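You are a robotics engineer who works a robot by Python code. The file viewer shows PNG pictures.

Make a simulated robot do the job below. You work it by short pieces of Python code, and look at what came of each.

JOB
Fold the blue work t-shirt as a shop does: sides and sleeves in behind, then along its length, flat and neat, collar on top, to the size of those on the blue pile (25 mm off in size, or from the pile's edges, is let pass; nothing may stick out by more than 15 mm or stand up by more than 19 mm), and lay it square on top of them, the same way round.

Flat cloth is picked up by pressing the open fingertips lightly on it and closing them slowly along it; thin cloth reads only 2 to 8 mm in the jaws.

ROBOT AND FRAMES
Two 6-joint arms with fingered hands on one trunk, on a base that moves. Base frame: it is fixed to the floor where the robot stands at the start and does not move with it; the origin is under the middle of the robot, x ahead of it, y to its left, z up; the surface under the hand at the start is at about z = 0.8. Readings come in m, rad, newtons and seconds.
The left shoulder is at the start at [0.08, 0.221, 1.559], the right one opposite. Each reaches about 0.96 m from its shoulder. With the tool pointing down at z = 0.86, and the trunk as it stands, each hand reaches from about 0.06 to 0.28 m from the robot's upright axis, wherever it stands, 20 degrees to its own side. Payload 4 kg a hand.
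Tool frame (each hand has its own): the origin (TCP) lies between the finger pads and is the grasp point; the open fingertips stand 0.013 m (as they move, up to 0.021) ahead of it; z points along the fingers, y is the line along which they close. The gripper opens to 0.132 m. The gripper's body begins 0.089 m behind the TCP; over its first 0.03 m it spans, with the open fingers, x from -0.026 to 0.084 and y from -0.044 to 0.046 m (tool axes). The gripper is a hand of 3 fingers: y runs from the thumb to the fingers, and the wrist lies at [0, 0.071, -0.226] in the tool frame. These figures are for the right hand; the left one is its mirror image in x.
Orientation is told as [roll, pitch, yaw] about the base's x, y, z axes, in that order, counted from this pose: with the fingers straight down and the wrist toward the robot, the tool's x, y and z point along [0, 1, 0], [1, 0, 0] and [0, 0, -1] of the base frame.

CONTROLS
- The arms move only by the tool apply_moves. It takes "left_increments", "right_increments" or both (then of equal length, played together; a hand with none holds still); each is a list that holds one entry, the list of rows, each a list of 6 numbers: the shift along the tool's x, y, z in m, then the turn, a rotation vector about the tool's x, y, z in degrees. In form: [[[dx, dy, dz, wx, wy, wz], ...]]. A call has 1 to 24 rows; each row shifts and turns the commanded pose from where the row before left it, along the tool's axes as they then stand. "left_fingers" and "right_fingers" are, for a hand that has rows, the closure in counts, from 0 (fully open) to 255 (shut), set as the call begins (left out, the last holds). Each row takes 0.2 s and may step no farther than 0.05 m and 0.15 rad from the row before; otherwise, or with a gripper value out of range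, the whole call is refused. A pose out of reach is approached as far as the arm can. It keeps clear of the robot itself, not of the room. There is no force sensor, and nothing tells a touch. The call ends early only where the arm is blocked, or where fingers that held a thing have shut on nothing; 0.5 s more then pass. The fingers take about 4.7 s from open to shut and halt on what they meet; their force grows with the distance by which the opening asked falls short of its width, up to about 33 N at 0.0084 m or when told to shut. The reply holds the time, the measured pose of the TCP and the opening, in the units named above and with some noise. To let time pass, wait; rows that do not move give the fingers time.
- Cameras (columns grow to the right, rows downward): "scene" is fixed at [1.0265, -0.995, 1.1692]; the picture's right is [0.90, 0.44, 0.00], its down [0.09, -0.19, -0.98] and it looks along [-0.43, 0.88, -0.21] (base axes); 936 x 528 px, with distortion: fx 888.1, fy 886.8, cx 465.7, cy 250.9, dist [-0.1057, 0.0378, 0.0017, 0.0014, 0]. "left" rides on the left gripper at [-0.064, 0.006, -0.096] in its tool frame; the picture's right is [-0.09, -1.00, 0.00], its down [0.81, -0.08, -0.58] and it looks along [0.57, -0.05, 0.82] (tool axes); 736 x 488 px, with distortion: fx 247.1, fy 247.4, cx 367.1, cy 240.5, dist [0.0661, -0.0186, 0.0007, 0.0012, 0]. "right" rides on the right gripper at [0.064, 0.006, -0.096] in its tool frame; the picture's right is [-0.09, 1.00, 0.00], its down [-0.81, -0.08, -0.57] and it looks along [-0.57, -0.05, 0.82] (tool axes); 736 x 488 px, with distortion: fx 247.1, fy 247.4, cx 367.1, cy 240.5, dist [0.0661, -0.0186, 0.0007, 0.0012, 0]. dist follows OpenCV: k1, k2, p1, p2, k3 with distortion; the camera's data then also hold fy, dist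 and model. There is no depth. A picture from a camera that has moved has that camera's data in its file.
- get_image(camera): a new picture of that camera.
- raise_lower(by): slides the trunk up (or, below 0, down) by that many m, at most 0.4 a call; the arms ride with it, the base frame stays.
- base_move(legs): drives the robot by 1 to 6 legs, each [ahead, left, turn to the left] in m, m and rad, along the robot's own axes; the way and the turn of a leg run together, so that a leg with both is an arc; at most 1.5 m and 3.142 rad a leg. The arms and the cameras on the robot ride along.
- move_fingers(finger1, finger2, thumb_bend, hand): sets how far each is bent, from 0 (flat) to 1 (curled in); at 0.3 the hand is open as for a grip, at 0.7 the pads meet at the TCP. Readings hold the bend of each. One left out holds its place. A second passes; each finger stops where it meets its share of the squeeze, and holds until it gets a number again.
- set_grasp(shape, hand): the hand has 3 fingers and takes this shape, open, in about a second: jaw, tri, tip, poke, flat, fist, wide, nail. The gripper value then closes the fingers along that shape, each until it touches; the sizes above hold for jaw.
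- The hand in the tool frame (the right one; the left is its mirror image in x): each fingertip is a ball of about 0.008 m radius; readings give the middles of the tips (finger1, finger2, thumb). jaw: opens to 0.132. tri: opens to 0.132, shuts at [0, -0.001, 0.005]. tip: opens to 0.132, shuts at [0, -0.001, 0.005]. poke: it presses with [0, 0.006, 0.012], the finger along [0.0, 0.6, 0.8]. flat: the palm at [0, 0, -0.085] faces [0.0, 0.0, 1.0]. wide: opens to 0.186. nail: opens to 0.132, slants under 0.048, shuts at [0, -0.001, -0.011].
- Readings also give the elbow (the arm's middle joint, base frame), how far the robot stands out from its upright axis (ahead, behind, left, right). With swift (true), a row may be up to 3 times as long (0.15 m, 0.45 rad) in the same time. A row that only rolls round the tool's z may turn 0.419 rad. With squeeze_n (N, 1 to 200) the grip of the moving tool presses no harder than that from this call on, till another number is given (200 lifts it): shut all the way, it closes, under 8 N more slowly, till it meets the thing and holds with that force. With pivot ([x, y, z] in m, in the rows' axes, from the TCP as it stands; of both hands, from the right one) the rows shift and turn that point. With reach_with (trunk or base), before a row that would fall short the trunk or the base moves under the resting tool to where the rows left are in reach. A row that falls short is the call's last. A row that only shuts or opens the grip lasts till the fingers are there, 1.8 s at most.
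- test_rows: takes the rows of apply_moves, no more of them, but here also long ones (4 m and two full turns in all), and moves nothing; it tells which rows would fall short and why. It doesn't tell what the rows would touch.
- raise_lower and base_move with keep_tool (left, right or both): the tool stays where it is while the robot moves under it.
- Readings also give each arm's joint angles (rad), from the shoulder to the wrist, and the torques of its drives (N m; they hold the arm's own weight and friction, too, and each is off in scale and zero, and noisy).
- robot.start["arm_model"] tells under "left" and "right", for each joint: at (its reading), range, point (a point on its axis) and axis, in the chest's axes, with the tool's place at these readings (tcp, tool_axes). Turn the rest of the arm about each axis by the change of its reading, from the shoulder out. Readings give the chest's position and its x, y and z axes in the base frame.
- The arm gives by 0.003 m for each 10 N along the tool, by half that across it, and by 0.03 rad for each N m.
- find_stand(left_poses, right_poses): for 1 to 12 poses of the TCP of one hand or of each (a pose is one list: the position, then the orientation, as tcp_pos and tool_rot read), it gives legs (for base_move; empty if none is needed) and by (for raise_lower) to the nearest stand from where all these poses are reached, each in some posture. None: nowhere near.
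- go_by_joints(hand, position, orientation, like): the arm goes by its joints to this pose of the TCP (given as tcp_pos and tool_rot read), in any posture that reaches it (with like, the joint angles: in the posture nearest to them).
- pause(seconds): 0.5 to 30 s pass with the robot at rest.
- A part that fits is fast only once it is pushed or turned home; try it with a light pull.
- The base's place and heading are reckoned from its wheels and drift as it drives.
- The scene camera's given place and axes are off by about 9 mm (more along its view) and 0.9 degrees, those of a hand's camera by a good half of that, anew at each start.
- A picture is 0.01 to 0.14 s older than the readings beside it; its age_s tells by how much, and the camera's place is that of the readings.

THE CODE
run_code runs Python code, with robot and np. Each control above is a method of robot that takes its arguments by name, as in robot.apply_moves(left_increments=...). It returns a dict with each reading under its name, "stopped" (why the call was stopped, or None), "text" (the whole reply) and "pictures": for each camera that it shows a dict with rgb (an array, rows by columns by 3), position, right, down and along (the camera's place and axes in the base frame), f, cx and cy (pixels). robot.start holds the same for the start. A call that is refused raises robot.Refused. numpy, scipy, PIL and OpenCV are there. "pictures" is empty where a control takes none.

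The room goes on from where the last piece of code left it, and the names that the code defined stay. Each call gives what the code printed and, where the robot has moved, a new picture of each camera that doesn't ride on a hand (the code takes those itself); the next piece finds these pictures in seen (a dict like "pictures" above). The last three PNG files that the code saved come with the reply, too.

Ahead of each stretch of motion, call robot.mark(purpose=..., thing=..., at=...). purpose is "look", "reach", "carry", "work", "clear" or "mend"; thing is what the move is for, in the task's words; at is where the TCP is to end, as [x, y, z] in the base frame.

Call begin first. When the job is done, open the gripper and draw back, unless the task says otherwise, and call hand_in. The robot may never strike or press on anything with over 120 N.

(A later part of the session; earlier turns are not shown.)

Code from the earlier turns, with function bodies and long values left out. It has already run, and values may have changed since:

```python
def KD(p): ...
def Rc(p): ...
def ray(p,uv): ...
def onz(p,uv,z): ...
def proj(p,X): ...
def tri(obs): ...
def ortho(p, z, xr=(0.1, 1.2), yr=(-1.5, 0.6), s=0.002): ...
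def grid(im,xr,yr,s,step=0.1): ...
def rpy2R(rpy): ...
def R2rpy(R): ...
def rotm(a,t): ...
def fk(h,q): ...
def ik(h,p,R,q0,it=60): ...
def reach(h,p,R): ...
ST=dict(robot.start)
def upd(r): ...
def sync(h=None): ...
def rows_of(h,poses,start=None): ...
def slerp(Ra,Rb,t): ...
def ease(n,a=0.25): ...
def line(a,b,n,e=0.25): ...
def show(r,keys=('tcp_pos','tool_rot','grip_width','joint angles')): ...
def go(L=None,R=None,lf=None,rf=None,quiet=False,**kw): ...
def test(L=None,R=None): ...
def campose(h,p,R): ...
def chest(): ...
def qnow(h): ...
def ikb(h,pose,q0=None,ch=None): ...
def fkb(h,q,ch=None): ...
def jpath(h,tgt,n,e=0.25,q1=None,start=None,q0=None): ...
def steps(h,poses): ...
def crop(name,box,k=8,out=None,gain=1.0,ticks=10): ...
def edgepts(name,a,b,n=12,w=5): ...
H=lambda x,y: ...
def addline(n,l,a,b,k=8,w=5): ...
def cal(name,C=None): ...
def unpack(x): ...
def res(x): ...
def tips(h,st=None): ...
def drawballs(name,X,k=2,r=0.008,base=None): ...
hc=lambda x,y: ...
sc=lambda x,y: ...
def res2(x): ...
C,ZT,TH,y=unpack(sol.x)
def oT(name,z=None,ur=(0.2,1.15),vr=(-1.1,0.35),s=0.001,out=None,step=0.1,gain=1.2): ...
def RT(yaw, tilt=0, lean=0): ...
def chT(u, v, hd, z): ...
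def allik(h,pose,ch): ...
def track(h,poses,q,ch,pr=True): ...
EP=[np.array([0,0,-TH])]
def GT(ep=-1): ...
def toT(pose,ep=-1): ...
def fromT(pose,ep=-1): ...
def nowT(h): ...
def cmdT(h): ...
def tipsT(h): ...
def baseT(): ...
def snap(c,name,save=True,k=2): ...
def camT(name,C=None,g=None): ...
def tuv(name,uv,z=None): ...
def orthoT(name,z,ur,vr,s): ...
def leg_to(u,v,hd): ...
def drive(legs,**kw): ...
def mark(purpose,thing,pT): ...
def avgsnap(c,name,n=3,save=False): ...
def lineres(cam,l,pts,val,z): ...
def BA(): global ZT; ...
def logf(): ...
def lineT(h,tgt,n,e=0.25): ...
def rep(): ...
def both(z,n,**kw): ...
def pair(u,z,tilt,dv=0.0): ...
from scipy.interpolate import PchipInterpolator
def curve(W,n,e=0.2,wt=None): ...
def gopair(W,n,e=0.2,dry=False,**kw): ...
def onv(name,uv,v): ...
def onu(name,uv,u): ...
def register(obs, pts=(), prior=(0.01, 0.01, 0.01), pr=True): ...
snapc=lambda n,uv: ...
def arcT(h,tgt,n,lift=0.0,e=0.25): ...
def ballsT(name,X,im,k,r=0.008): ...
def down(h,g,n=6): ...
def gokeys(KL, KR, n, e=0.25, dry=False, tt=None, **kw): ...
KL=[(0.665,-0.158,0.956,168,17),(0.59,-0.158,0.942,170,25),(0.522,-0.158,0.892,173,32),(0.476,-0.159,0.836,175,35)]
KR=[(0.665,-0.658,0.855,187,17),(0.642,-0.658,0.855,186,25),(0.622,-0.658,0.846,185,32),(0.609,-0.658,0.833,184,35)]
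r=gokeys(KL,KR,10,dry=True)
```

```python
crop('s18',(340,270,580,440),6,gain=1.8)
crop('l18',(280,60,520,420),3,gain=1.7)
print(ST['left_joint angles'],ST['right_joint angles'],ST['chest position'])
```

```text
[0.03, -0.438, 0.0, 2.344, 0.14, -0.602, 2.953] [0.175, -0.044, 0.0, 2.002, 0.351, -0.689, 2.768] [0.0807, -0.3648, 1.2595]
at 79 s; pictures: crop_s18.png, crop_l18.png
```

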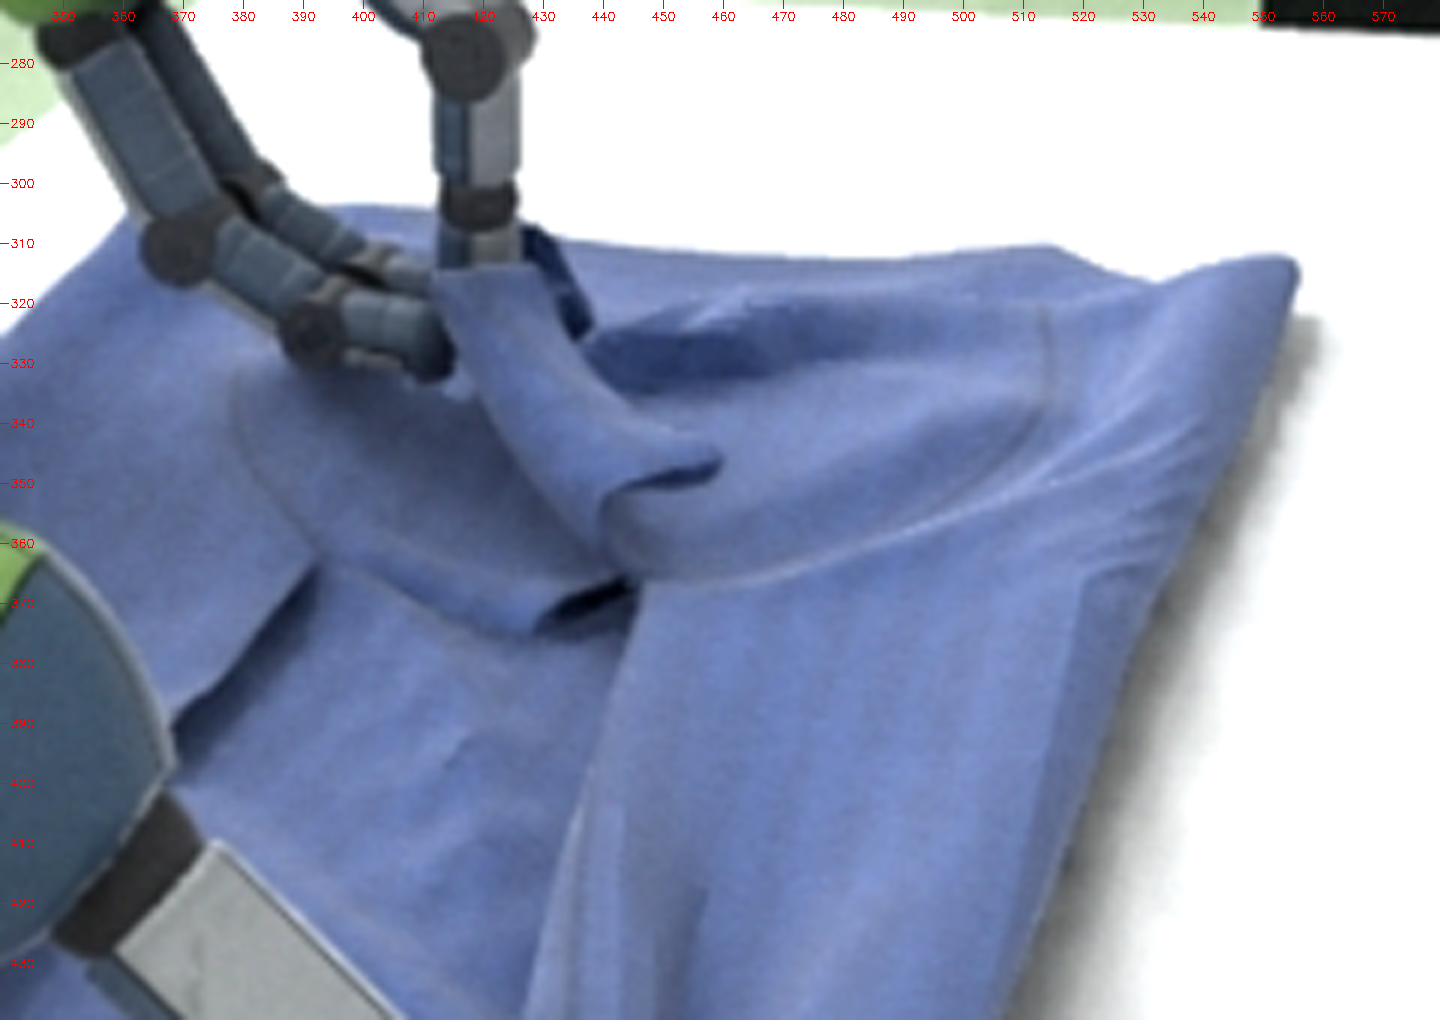

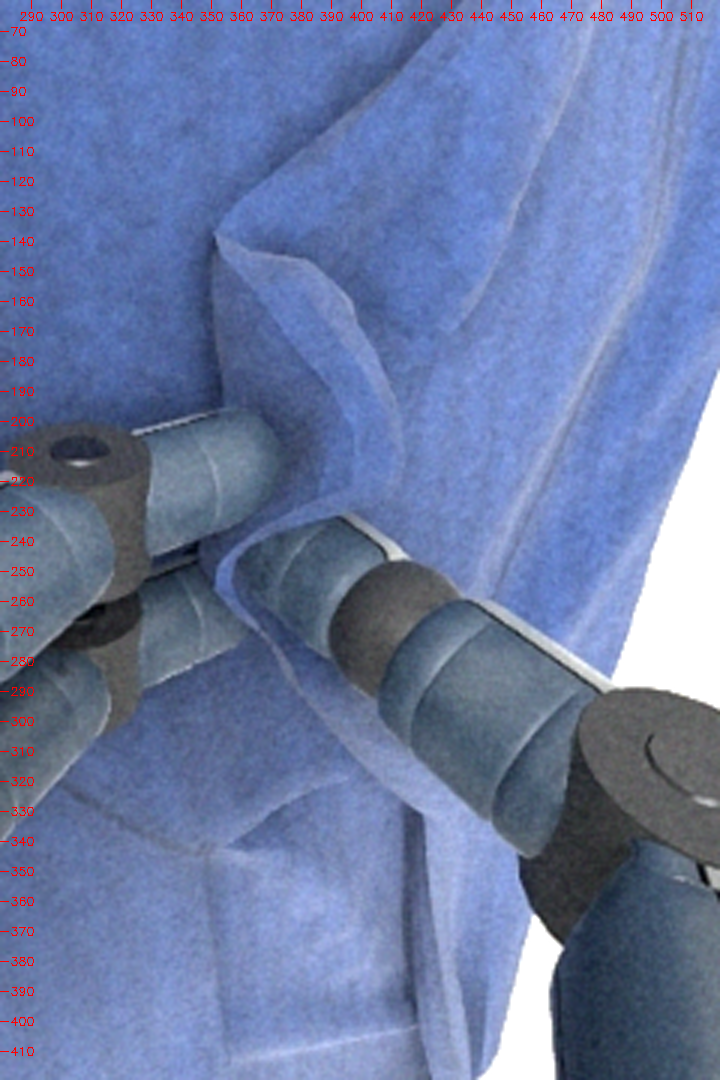

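```python
mark('clear','blue work t-shirt',[0.52,-0.658,0.90])
KL=[(0.476,-0.159,0.836,175,35),(0.468,-0.160,0.838,170,15),(0.452,-0.163,0.834,165,-4),(0.42,-0.168,0.832,165,-5),(0.392,-0.170,0.835,165,-5),(0.385,-0.165,0.87,165,-2),(0.395,-0.15,0.92,165,3)]
KR=[(0.609,-0.658,0.833,184,35),(0.601,-0.658,0.834,186,15),(0.585,-0.658,0.829,188,-4),(0.553,-0.658,0.827,189,-5),(0.525,-0.658,0.830,189,-5),(0.518,-0.66,0.867,189,-2),(0.525,-0.665,0.92,189,3)]
tt=[0,4,8,11,14,16.5,19]
r=gokeys(KL,KR,19,0.08,dry=True,tt=tt)
if 'fall short' not in r['text']:
    gokeys(KL,KR,19,0.08,tt=tt,lf=185,rf=185);rep()
    avgsnap('right','r19',0,True);avgsnap('left','l19',0,True);avgsnap('scene','s19',1)
    crop('s19',(300,270,600,528),4,gain=1.8)
```

```text
[(np.float64(0.0235), np.float64(0.116)), (np.float64(0.0235), np.float64(0.112))]
left hand would fall short: row 18, 19 (row 18: joint 3 at its end (1 is at the shoulder); short by 0.013 m and 0.017 rad; the last pose is in reach with the trunk moved by 0.05 m; with reach_with the robot looks for a place from which the rows are in reach)
left fingertips at the last pose, as now bent (base frame): [[0.415, -0.041, 0.915], [0.414, -0.065, 0.914], [0.425, -0.053, 0.917]]
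right fingertips at the last pose, as now bent (base frame): [[0.659, -0.538, 0.915], [0.65, -0.516, 0.915], [0.665, -0.523, 0.917]]
at 80 s; pictures: scene
```

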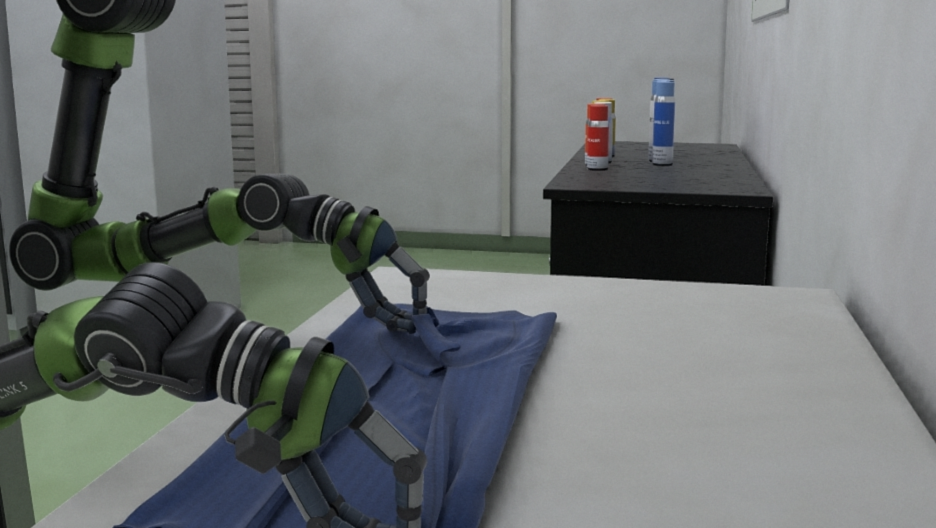

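```python
KL=[(0.476,-0.159,0.836,175,35),(0.468,-0.160,0.838,170,15),(0.452,-0.163,0.834,165,-4),(0.42,-0.168,0.832,165,-5),(0.394,-0.170,0.835,165,-5),(0.398,-0.165,0.87,165,-3),(0.45,-0.14,0.92,165,0)]
r=gokeys(KL,KR,19,0.08,dry=True,tt=tt)
if 'fall short' not in r['text']:
    gokeys(KL,KR,19,0.08,tt=tt,lf=185,rf=185);rep()
    avgsnap('right','r19',0,True);avgsnap('left','l19',0,True);avgsnap('scene','s19',1)
    crop('s19',(300,270,600,528),4,gain=1.8)
```

```text
[(np.float64(0.0361), np.float64(0.116)), (np.float64(0.0235), np.float64(0.112))]
every row is in reach
left fingertips at the last pose, as now bent (base frame): [[0.466, -0.019, 0.915], [0.465, -0.043, 0.915], [0.476, -0.031, 0.917]]
right fingertips at the last pose, as now bent (base frame): [[0.659, -0.538, 0.915], [0.65, -0.516, 0.916], [0.665, -0.523, 0.917]]
left cmd [ 0.45 -0.14  0.92] now [ 0.4506 -0.1397  0.9199] w 0.0372 tipz [0.9145 0.9156 0.9154] bend [0.59, 0.59, 0.59] tq [-0.04, 7.02, -0.99, 4.96, 0.27, 0.52, -0.01]
right cmd [ 0.525 -0.665  0.92 ] now [ 0.5246 -0.6646  0.9198] w 0.0375 tipz [0.9131 0.9134 0.9174] bend [0.59, 0.59, 0.58] tq [0.15, 20.54, -1.11, 9.02, 0.03, 0.63, -0.01]
at 87 s; pictures: scene, r19.png, l19.png, crop_s19.png
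```

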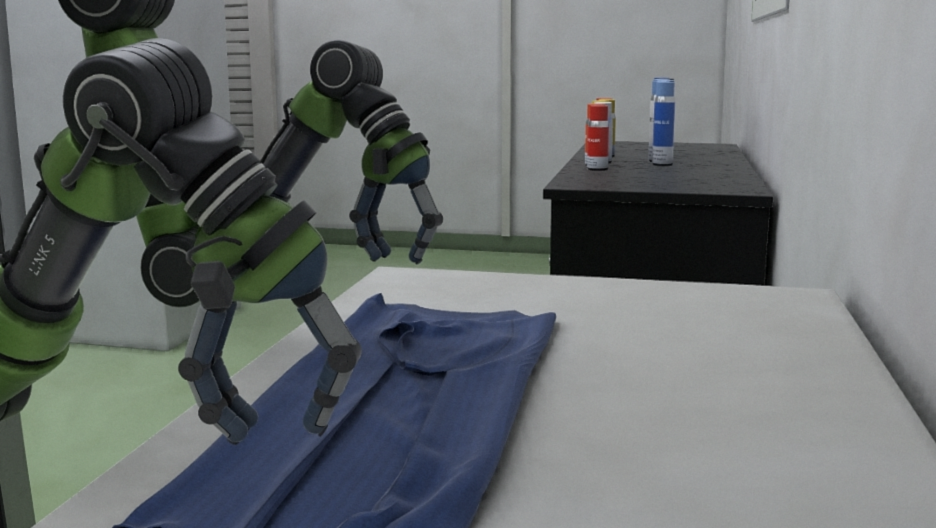

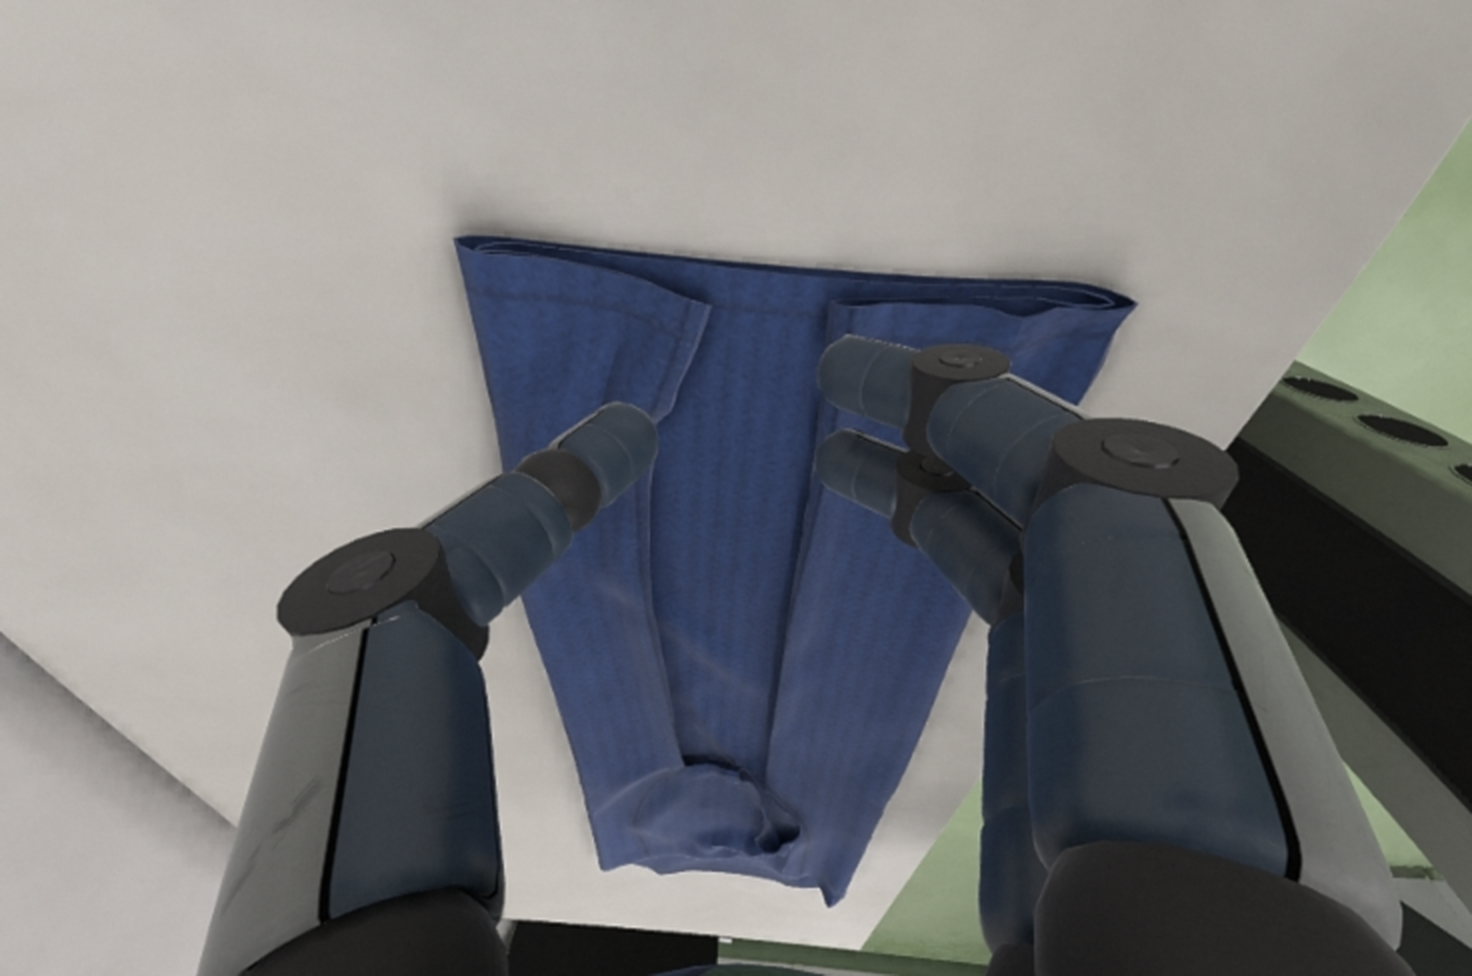

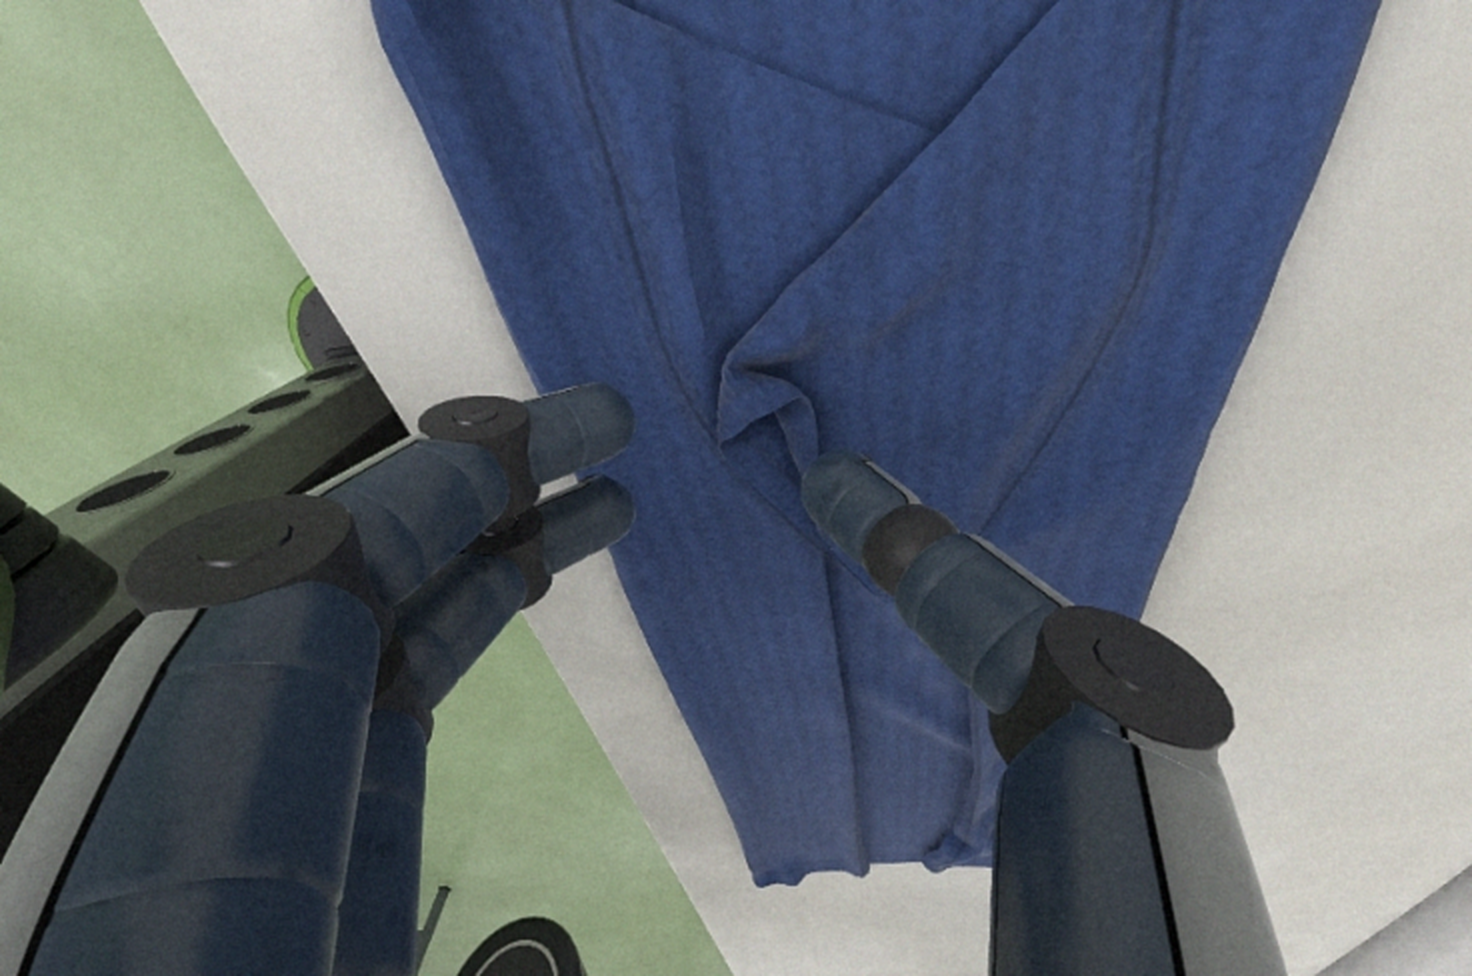

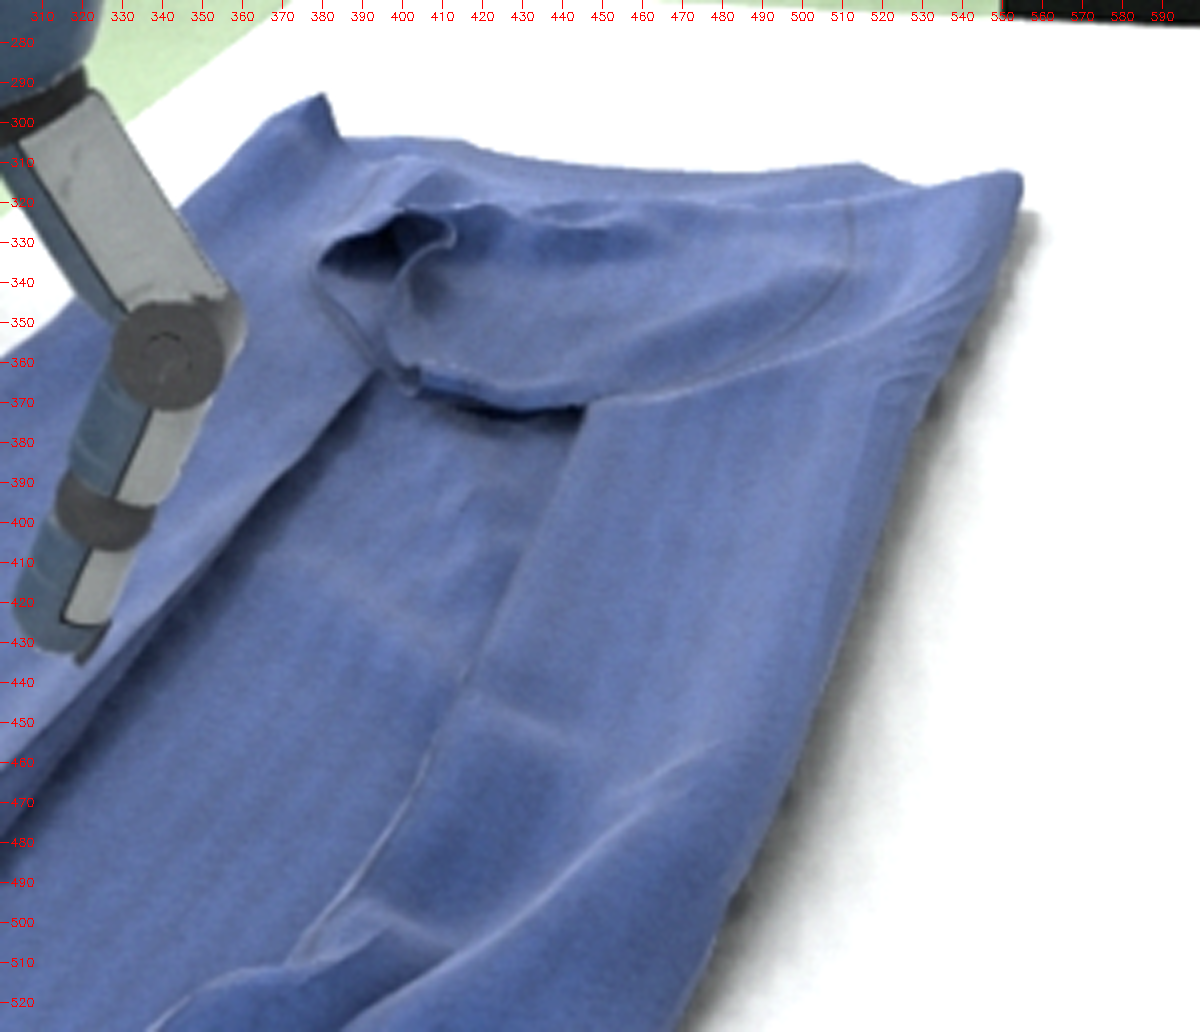

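```python
register([('r19','front',H(1465,125),H(1230,445),6),('r19','front',H(975,785),H(868,940),4),('l19','front',H(145,10),H(405,428),6),('l19','front',H(530,628),H(728,962),6),('r19','left',H(515,920),H(850,946),5)])
print('sleeve tip',tri([(camT('s19'),(379,335)),(camT('l19'),H(720,447))]))
print('sleeve top',tri([(camT('s19'),(400,321.5)),(camT('l19'),H(728,358))]))
print('sleeve curl',tri([(camT('s19'),(412.5,329)),(camT('l19'),H(808,392))]))
print('puff1',tri([(camT('s19'),(380.5,293)),(camT('r19'),H(833,906))]))
print('puff2',tri([(camT('s19'),(551,312.5)),(camT('r19'),H(604,870))]))
for n in['r19','l19']: oT(n,ZT+0.008,(0.28,0.75),(-0.75,0.08),0.0006,step=0.05,gain=1.4)
crop('l19',(330,140,450,260),8,gain=1.8)
```

```text
reg [ 0.0002  0.0052 -0.0021] res 3.67 0.72 baseT [ 0.0022 -0.3757 -0.0072]
sleeve tip (array([ 0.44016482, -0.18333028,  0.82116958]), [0.0002842178694176351, 0.0002842178694176128])
sleeve top (array([ 0.45318318, -0.14215354,  0.82752374]), [0.0018362476627604037, 0.001836247662760361])
sleeve curl (array([ 0.47878194, -0.16285191,  0.8252918 ]), [0.000935616184226277, 0.0009356161842262724])
puff1 (array([0.37634476, 0.0173167 , 0.81767012]), [0.000186634437047975, 0.00018663443704792173])
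puff2 (array([ 0.63715208, -0.03346007,  0.81877991]), [4.788353621346239e-05, 4.788353621349138e-05])
at 87 s; pictures: o_r19.png, o_l19.png, crop_l19.png
```

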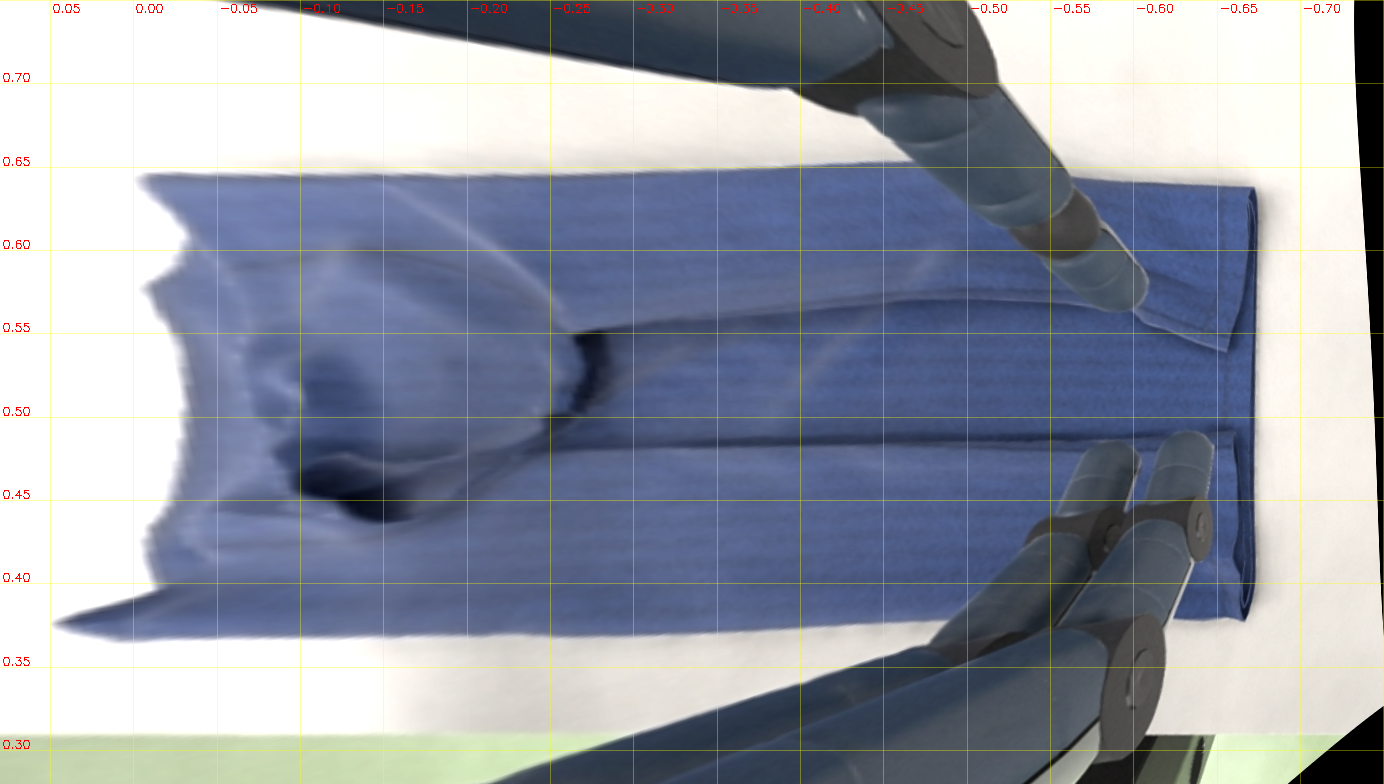

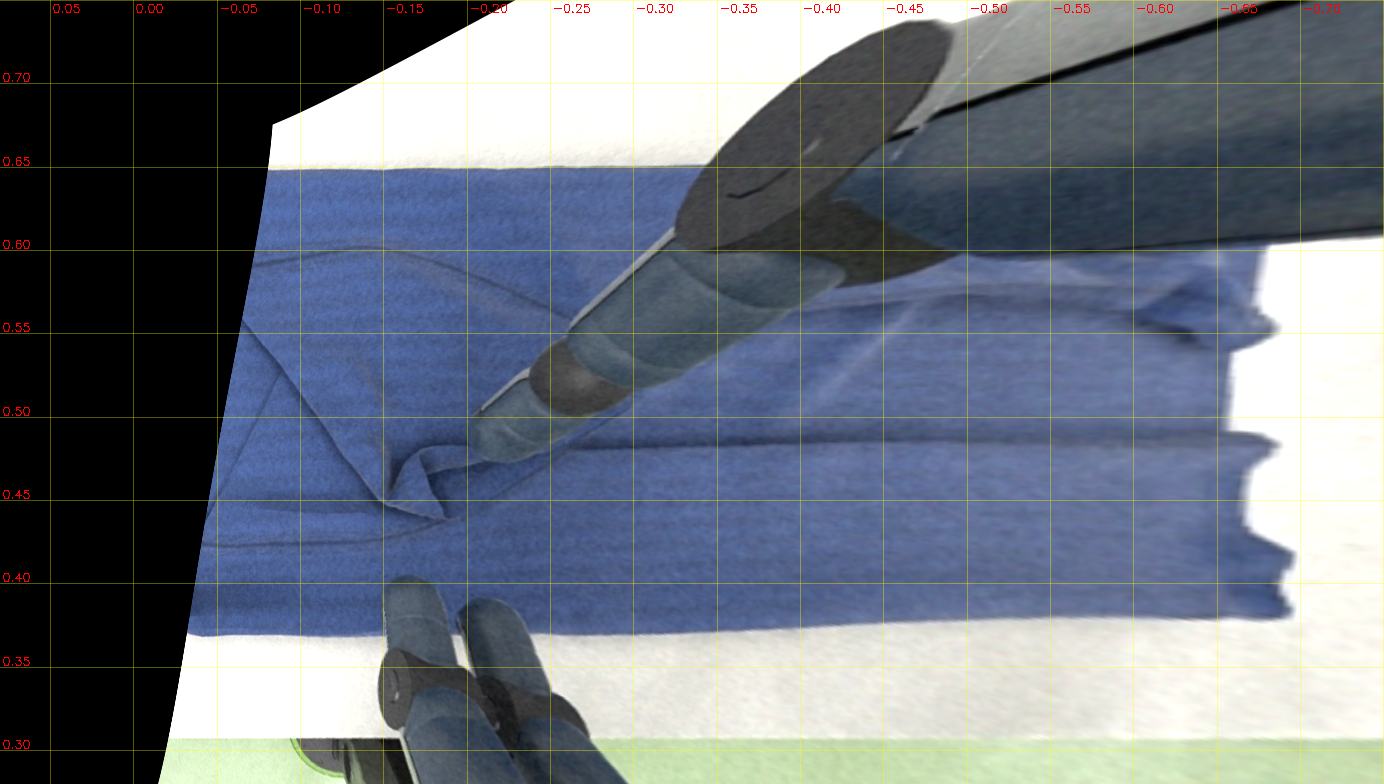

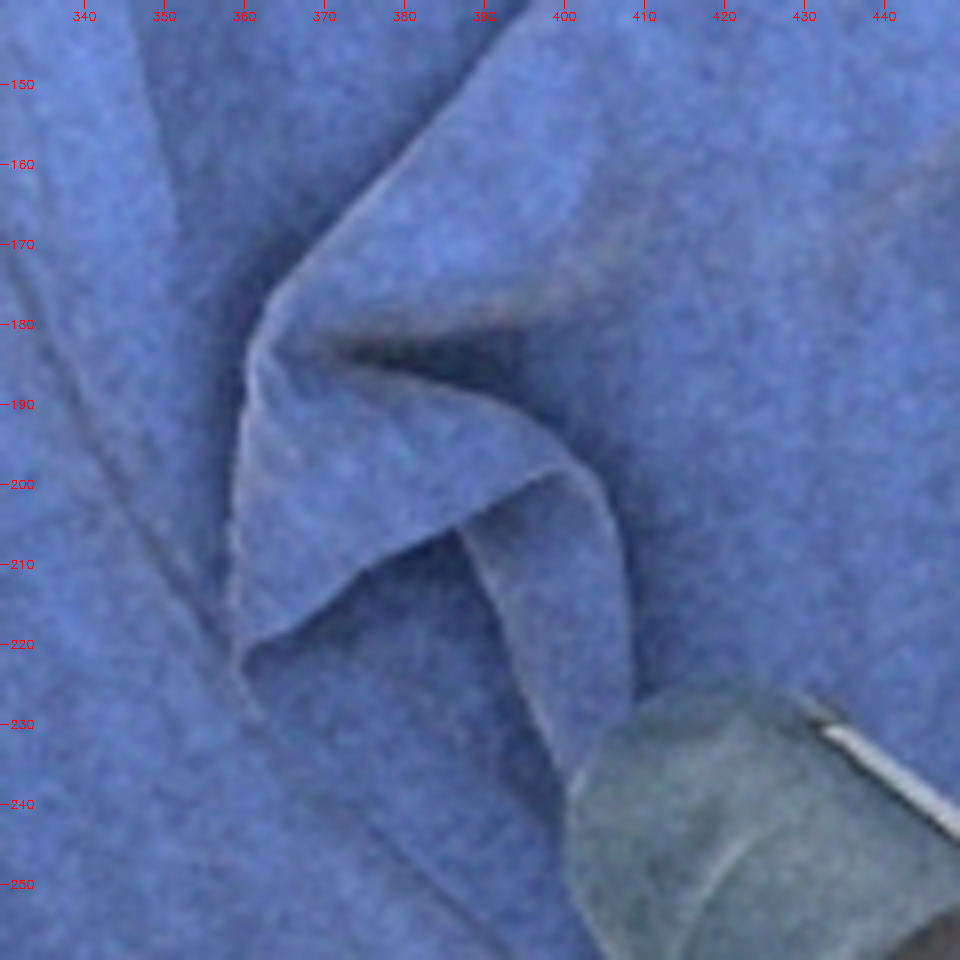

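```python
EP[-1]=EP[-1]+np.array([0,-0.003,0])
def tipkey(h,i,P,yaw,tilt,lean=0):
    # key that puts fingertip i (0,1 fingers, 2 thumb) at P
    R=RT(yaw,tilt,lean);t=np.array(ST[h+'_fingertips'])
    t=t[i] if i<3 else t[:2].mean(0)
    return tuple(np.array(P)-R@t)+(yaw,tilt)
c=cmdT('left')[0]
KL=[tuple(c)+(165,0),tipkey('left',2,(0.512,-0.168,0.86),165,-10),tipkey('left',2,(0.508,-0.176,0.8245),165,-16),tipkey('left',2,(0.475,-0.182,0.8225),165,-16),tipkey('left',2,(0.435,-0.190,0.8215),165,-16),tipkey('left',2,(0.425,-0.185,0.85),165,-16),tipkey('left',2,(0.44,-0.13,0.885),165,-16)]
tt=[0,3,5.5,8.5,12,14,17]
mark('work','sleeve of the blue work t-shirt',KL[4][:3])
r=gokeys(KL,None,17,0.1,dry=True,tt=tt)
if 'fall short' not in r['text']:
    gokeys(KL,None,17,0.1,tt=tt);rep()
    avgsnap('left','l20',1,True);avgsnap('scene','s20',1)
    crop('s20',(340,270,580,400),6,gain=1.8)
```

```text
[(np.float64(0.0282), np.float64(0.066))]
left hand would fall short: row 16, 17 (row 16: joint 5 at its end (1 is at the shoulder); short by 0.017 m and 0.0 rad; the last pose is in reach with the trunk moved by 0.05 m; with reach_with the robot looks for a place from which the rows are in reach)
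left fingertips at the last pose, as now bent (base frame): [[0.405, -0.011, 0.898], [0.403, -0.035, 0.9], [0.456, -0.025, 0.885]]
at 87 s; pictures: scene
```

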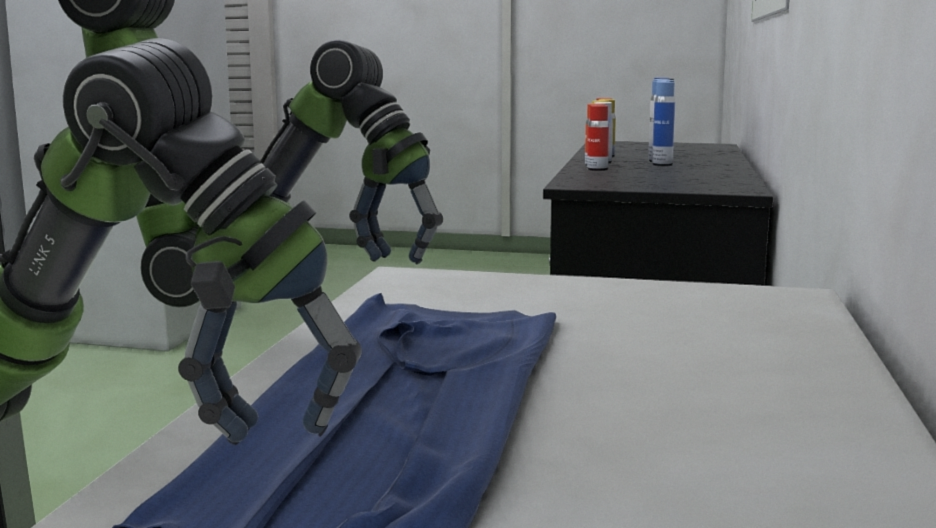

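```python
KL[-2]=tipkey('left',2,(0.425,-0.185,0.848),165,-13);KL[-1]=tipkey('left',2,(0.44,-0.11,0.875),165,-8)
r=gokeys(KL,None,17,0.1,dry=True,tt=tt)
if 'fall short' not in r['text']:
    gokeys(KL,None,17,0.1,tt=tt);rep()
    avgsnap('left','l20',1,True);avgsnap('scene','s20',1)
    crop('s20',(340,270,580,400),6,gain=1.8)
```

```text
[(np.float64(0.0354), np.float64(0.066))]
every row is in reach
left fingertips at the last pose, as now bent (base frame): [[0.399, 0.009, 0.881], [0.397, -0.015, 0.882], [0.451, -0.005, 0.875]]
left cmd [ 0.4147 -0.1028  0.8831] now [ 0.4152 -0.1024  0.883 ] w 0.0372 tipz [0.8807 0.883  0.8748] bend [0.59, 0.59, 0.59] tq [0.21, 6.75, -0.99, 4.82, 0.27, 0.46, 0.11]
right cmd [ 0.5246 -0.6639  0.92  ] now [ 0.5245 -0.6634  0.9197] w 0.0375 tipz [0.9131 0.9134 0.9172] bend [0.59, 0.59, 0.58] tq [-0.21, 19.99, -0.63, 9.63, 0.01, 0.62, -0.07]
at 91 s; pictures: scene, l20.png, crop_s20.png
```

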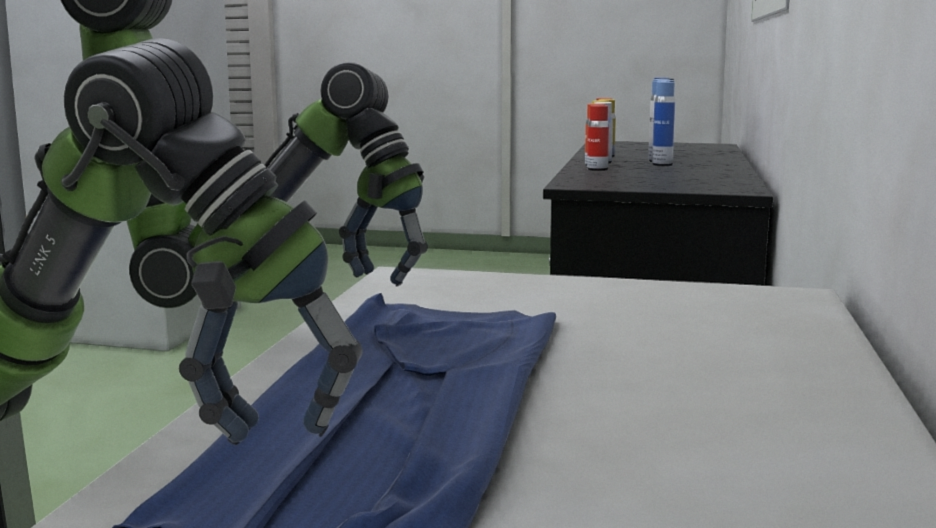

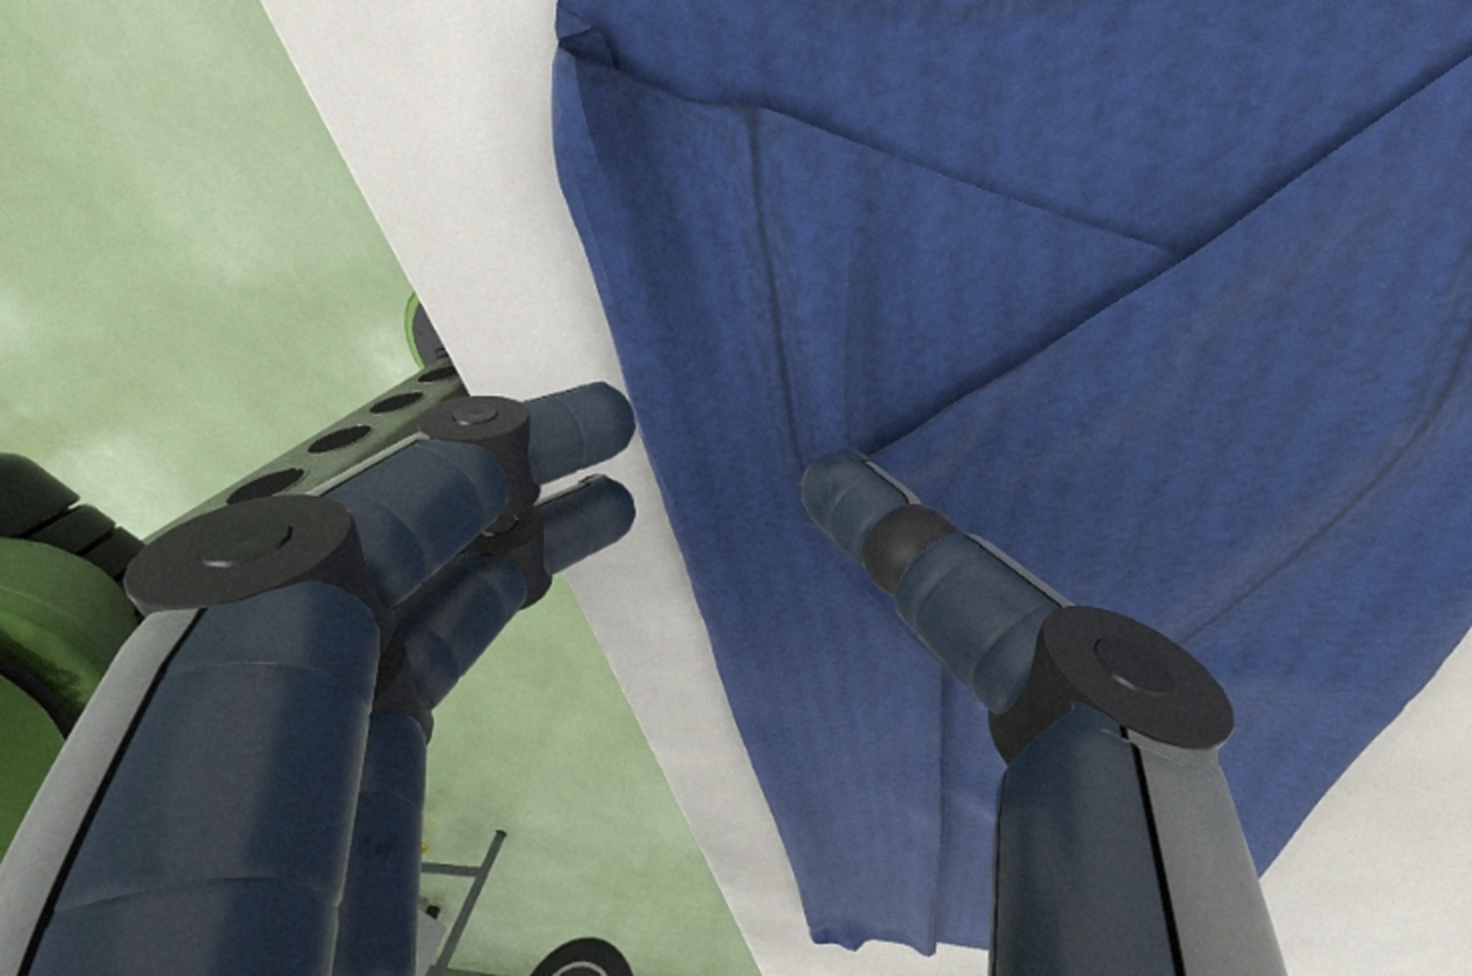

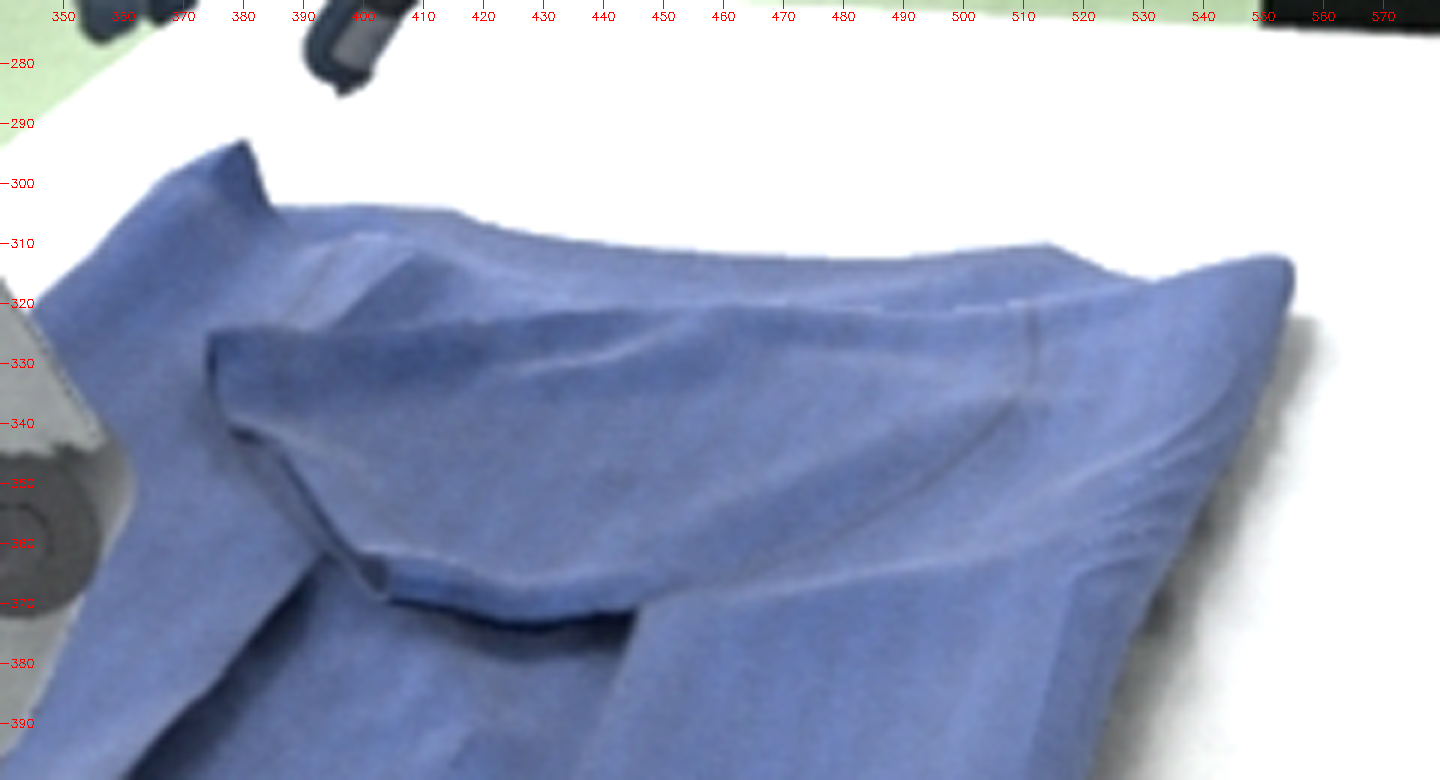

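```python
crop('l20',(255,0,395,100),9,gain=2.0)
crop('l13',(300,70,420,190),8,gain=1.8)
print(tri([(camT('s20'),(380,293)),(camT('l20'),H(560,42))]))
print(tri([(camT('s20'),(380,293)),(camT('l20'),H(600,30))]))
```

```text
(array([ 0.38829419, -0.02351085,  0.82992768]), [0.0009407624102521769, 0.0009407624102522238])
(array([ 0.39284856, -0.02403433,  0.82918197]), [0.003392894587969691, 0.00339289458796969])
at 91 s; pictures: crop_l20.png, crop_l13.png
```

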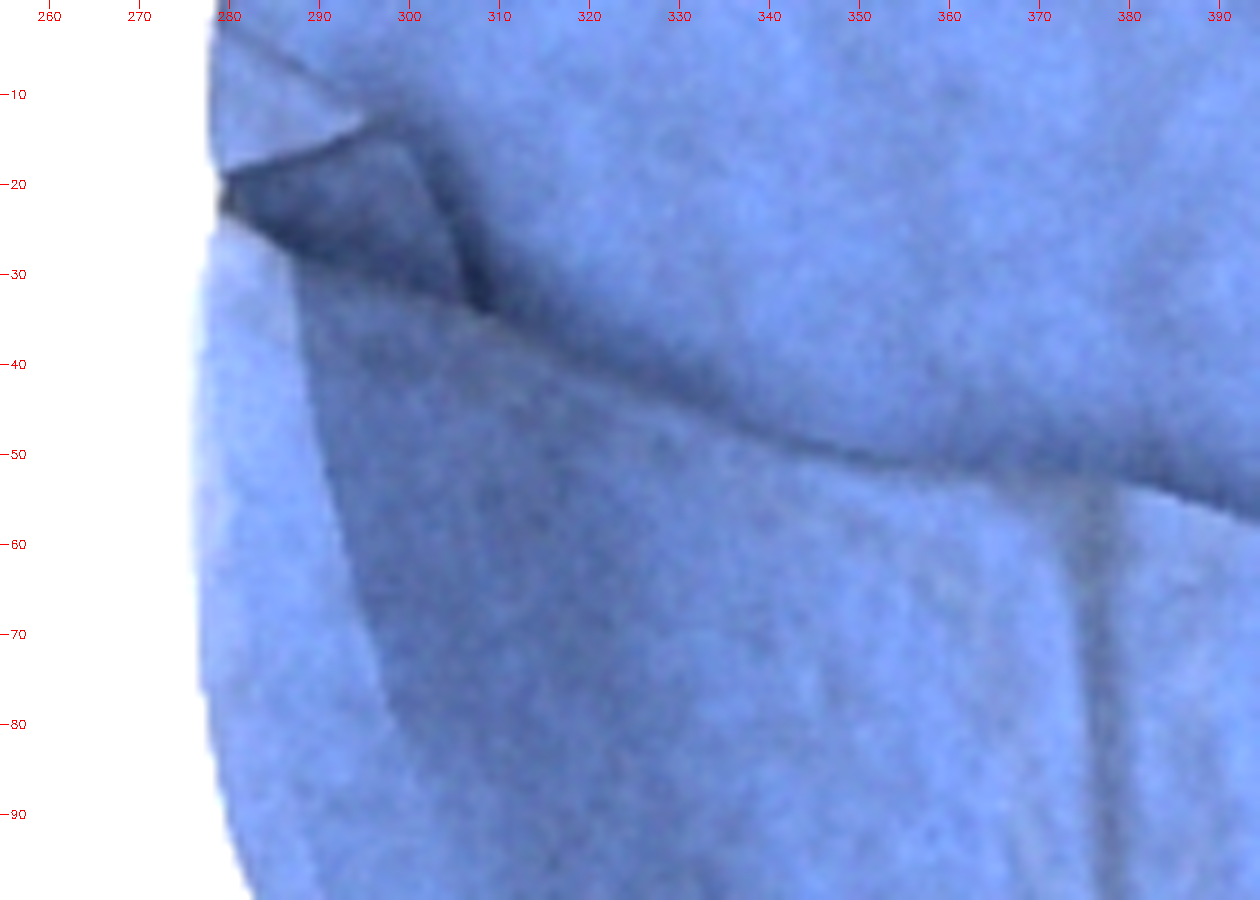

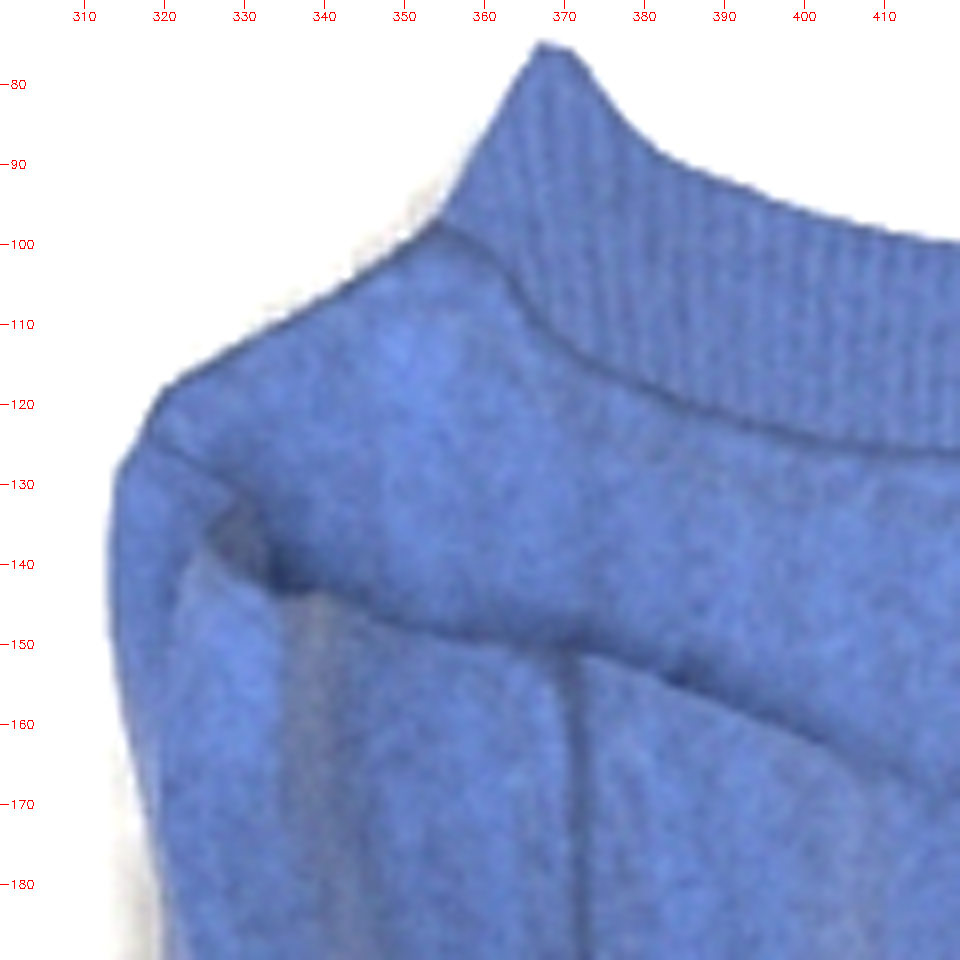

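```python
c=cmdT('left')[0]
KL=[tuple(c)+(165,-8),tipkey('left',2,(0.428,-0.042,0.85),170,-8),tipkey('left',2,(0.420,-0.034,0.8235),172,-9),tipkey('left',2,(0.392,-0.032,0.8185),172,-9),tipkey('left',2,(0.374,-0.031,0.8155),172,-9),tipkey('left',2,(0.373,-0.031,0.8155),172,-9),tipkey('left',2,(0.385,-0.03,0.845),172,-7),tipkey('left',2,(0.45,-0.03,0.90),172,-3)]
tt=[0,3,5,8,11,12.5,15,18]
mark('work','shoulder of the blue work t-shirt',KL[4][:3])
r=gokeys(KL,None,18,0.1,dry=True,tt=tt)
if 'fall short' not in r['text']:
    gokeys(KL,None,18,0.1,tt=tt);rep()
    avgsnap('left','l21',1,True);avgsnap('scene','s21',1)
    crop('s21',(340,270,580,400),6,gain=1.8)
```

```text
[(np.float64(0.034), np.float64(0.033))]
every row is in reach
left fingertips at the last pose, as now bent (base frame): [[0.389, 0.082, 0.902], [0.39, 0.058, 0.902], [0.443, 0.075, 0.901]]
left cmd [ 0.4234 -0.026   0.9059] now [ 0.424  -0.0258  0.9064] w 0.0372 tipz [0.9023 0.9036 0.9005] bend [0.59, 0.59, 0.59] tq [0.37, 8.21, -0.86, 4.38, 0.44, 0.4, 0.11]
right cmd [ 0.5246 -0.6639  0.92  ] now [ 0.5245 -0.6633  0.9199] w 0.0375 tipz [0.9133 0.9136 0.9174] bend [0.59, 0.59, 0.58] tq [-0.1, 19.58, -0.26, 8.82, 0.08, 0.65, -0.14]
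at 95 s; pictures: scene, l21.png, crop_s21.png
```

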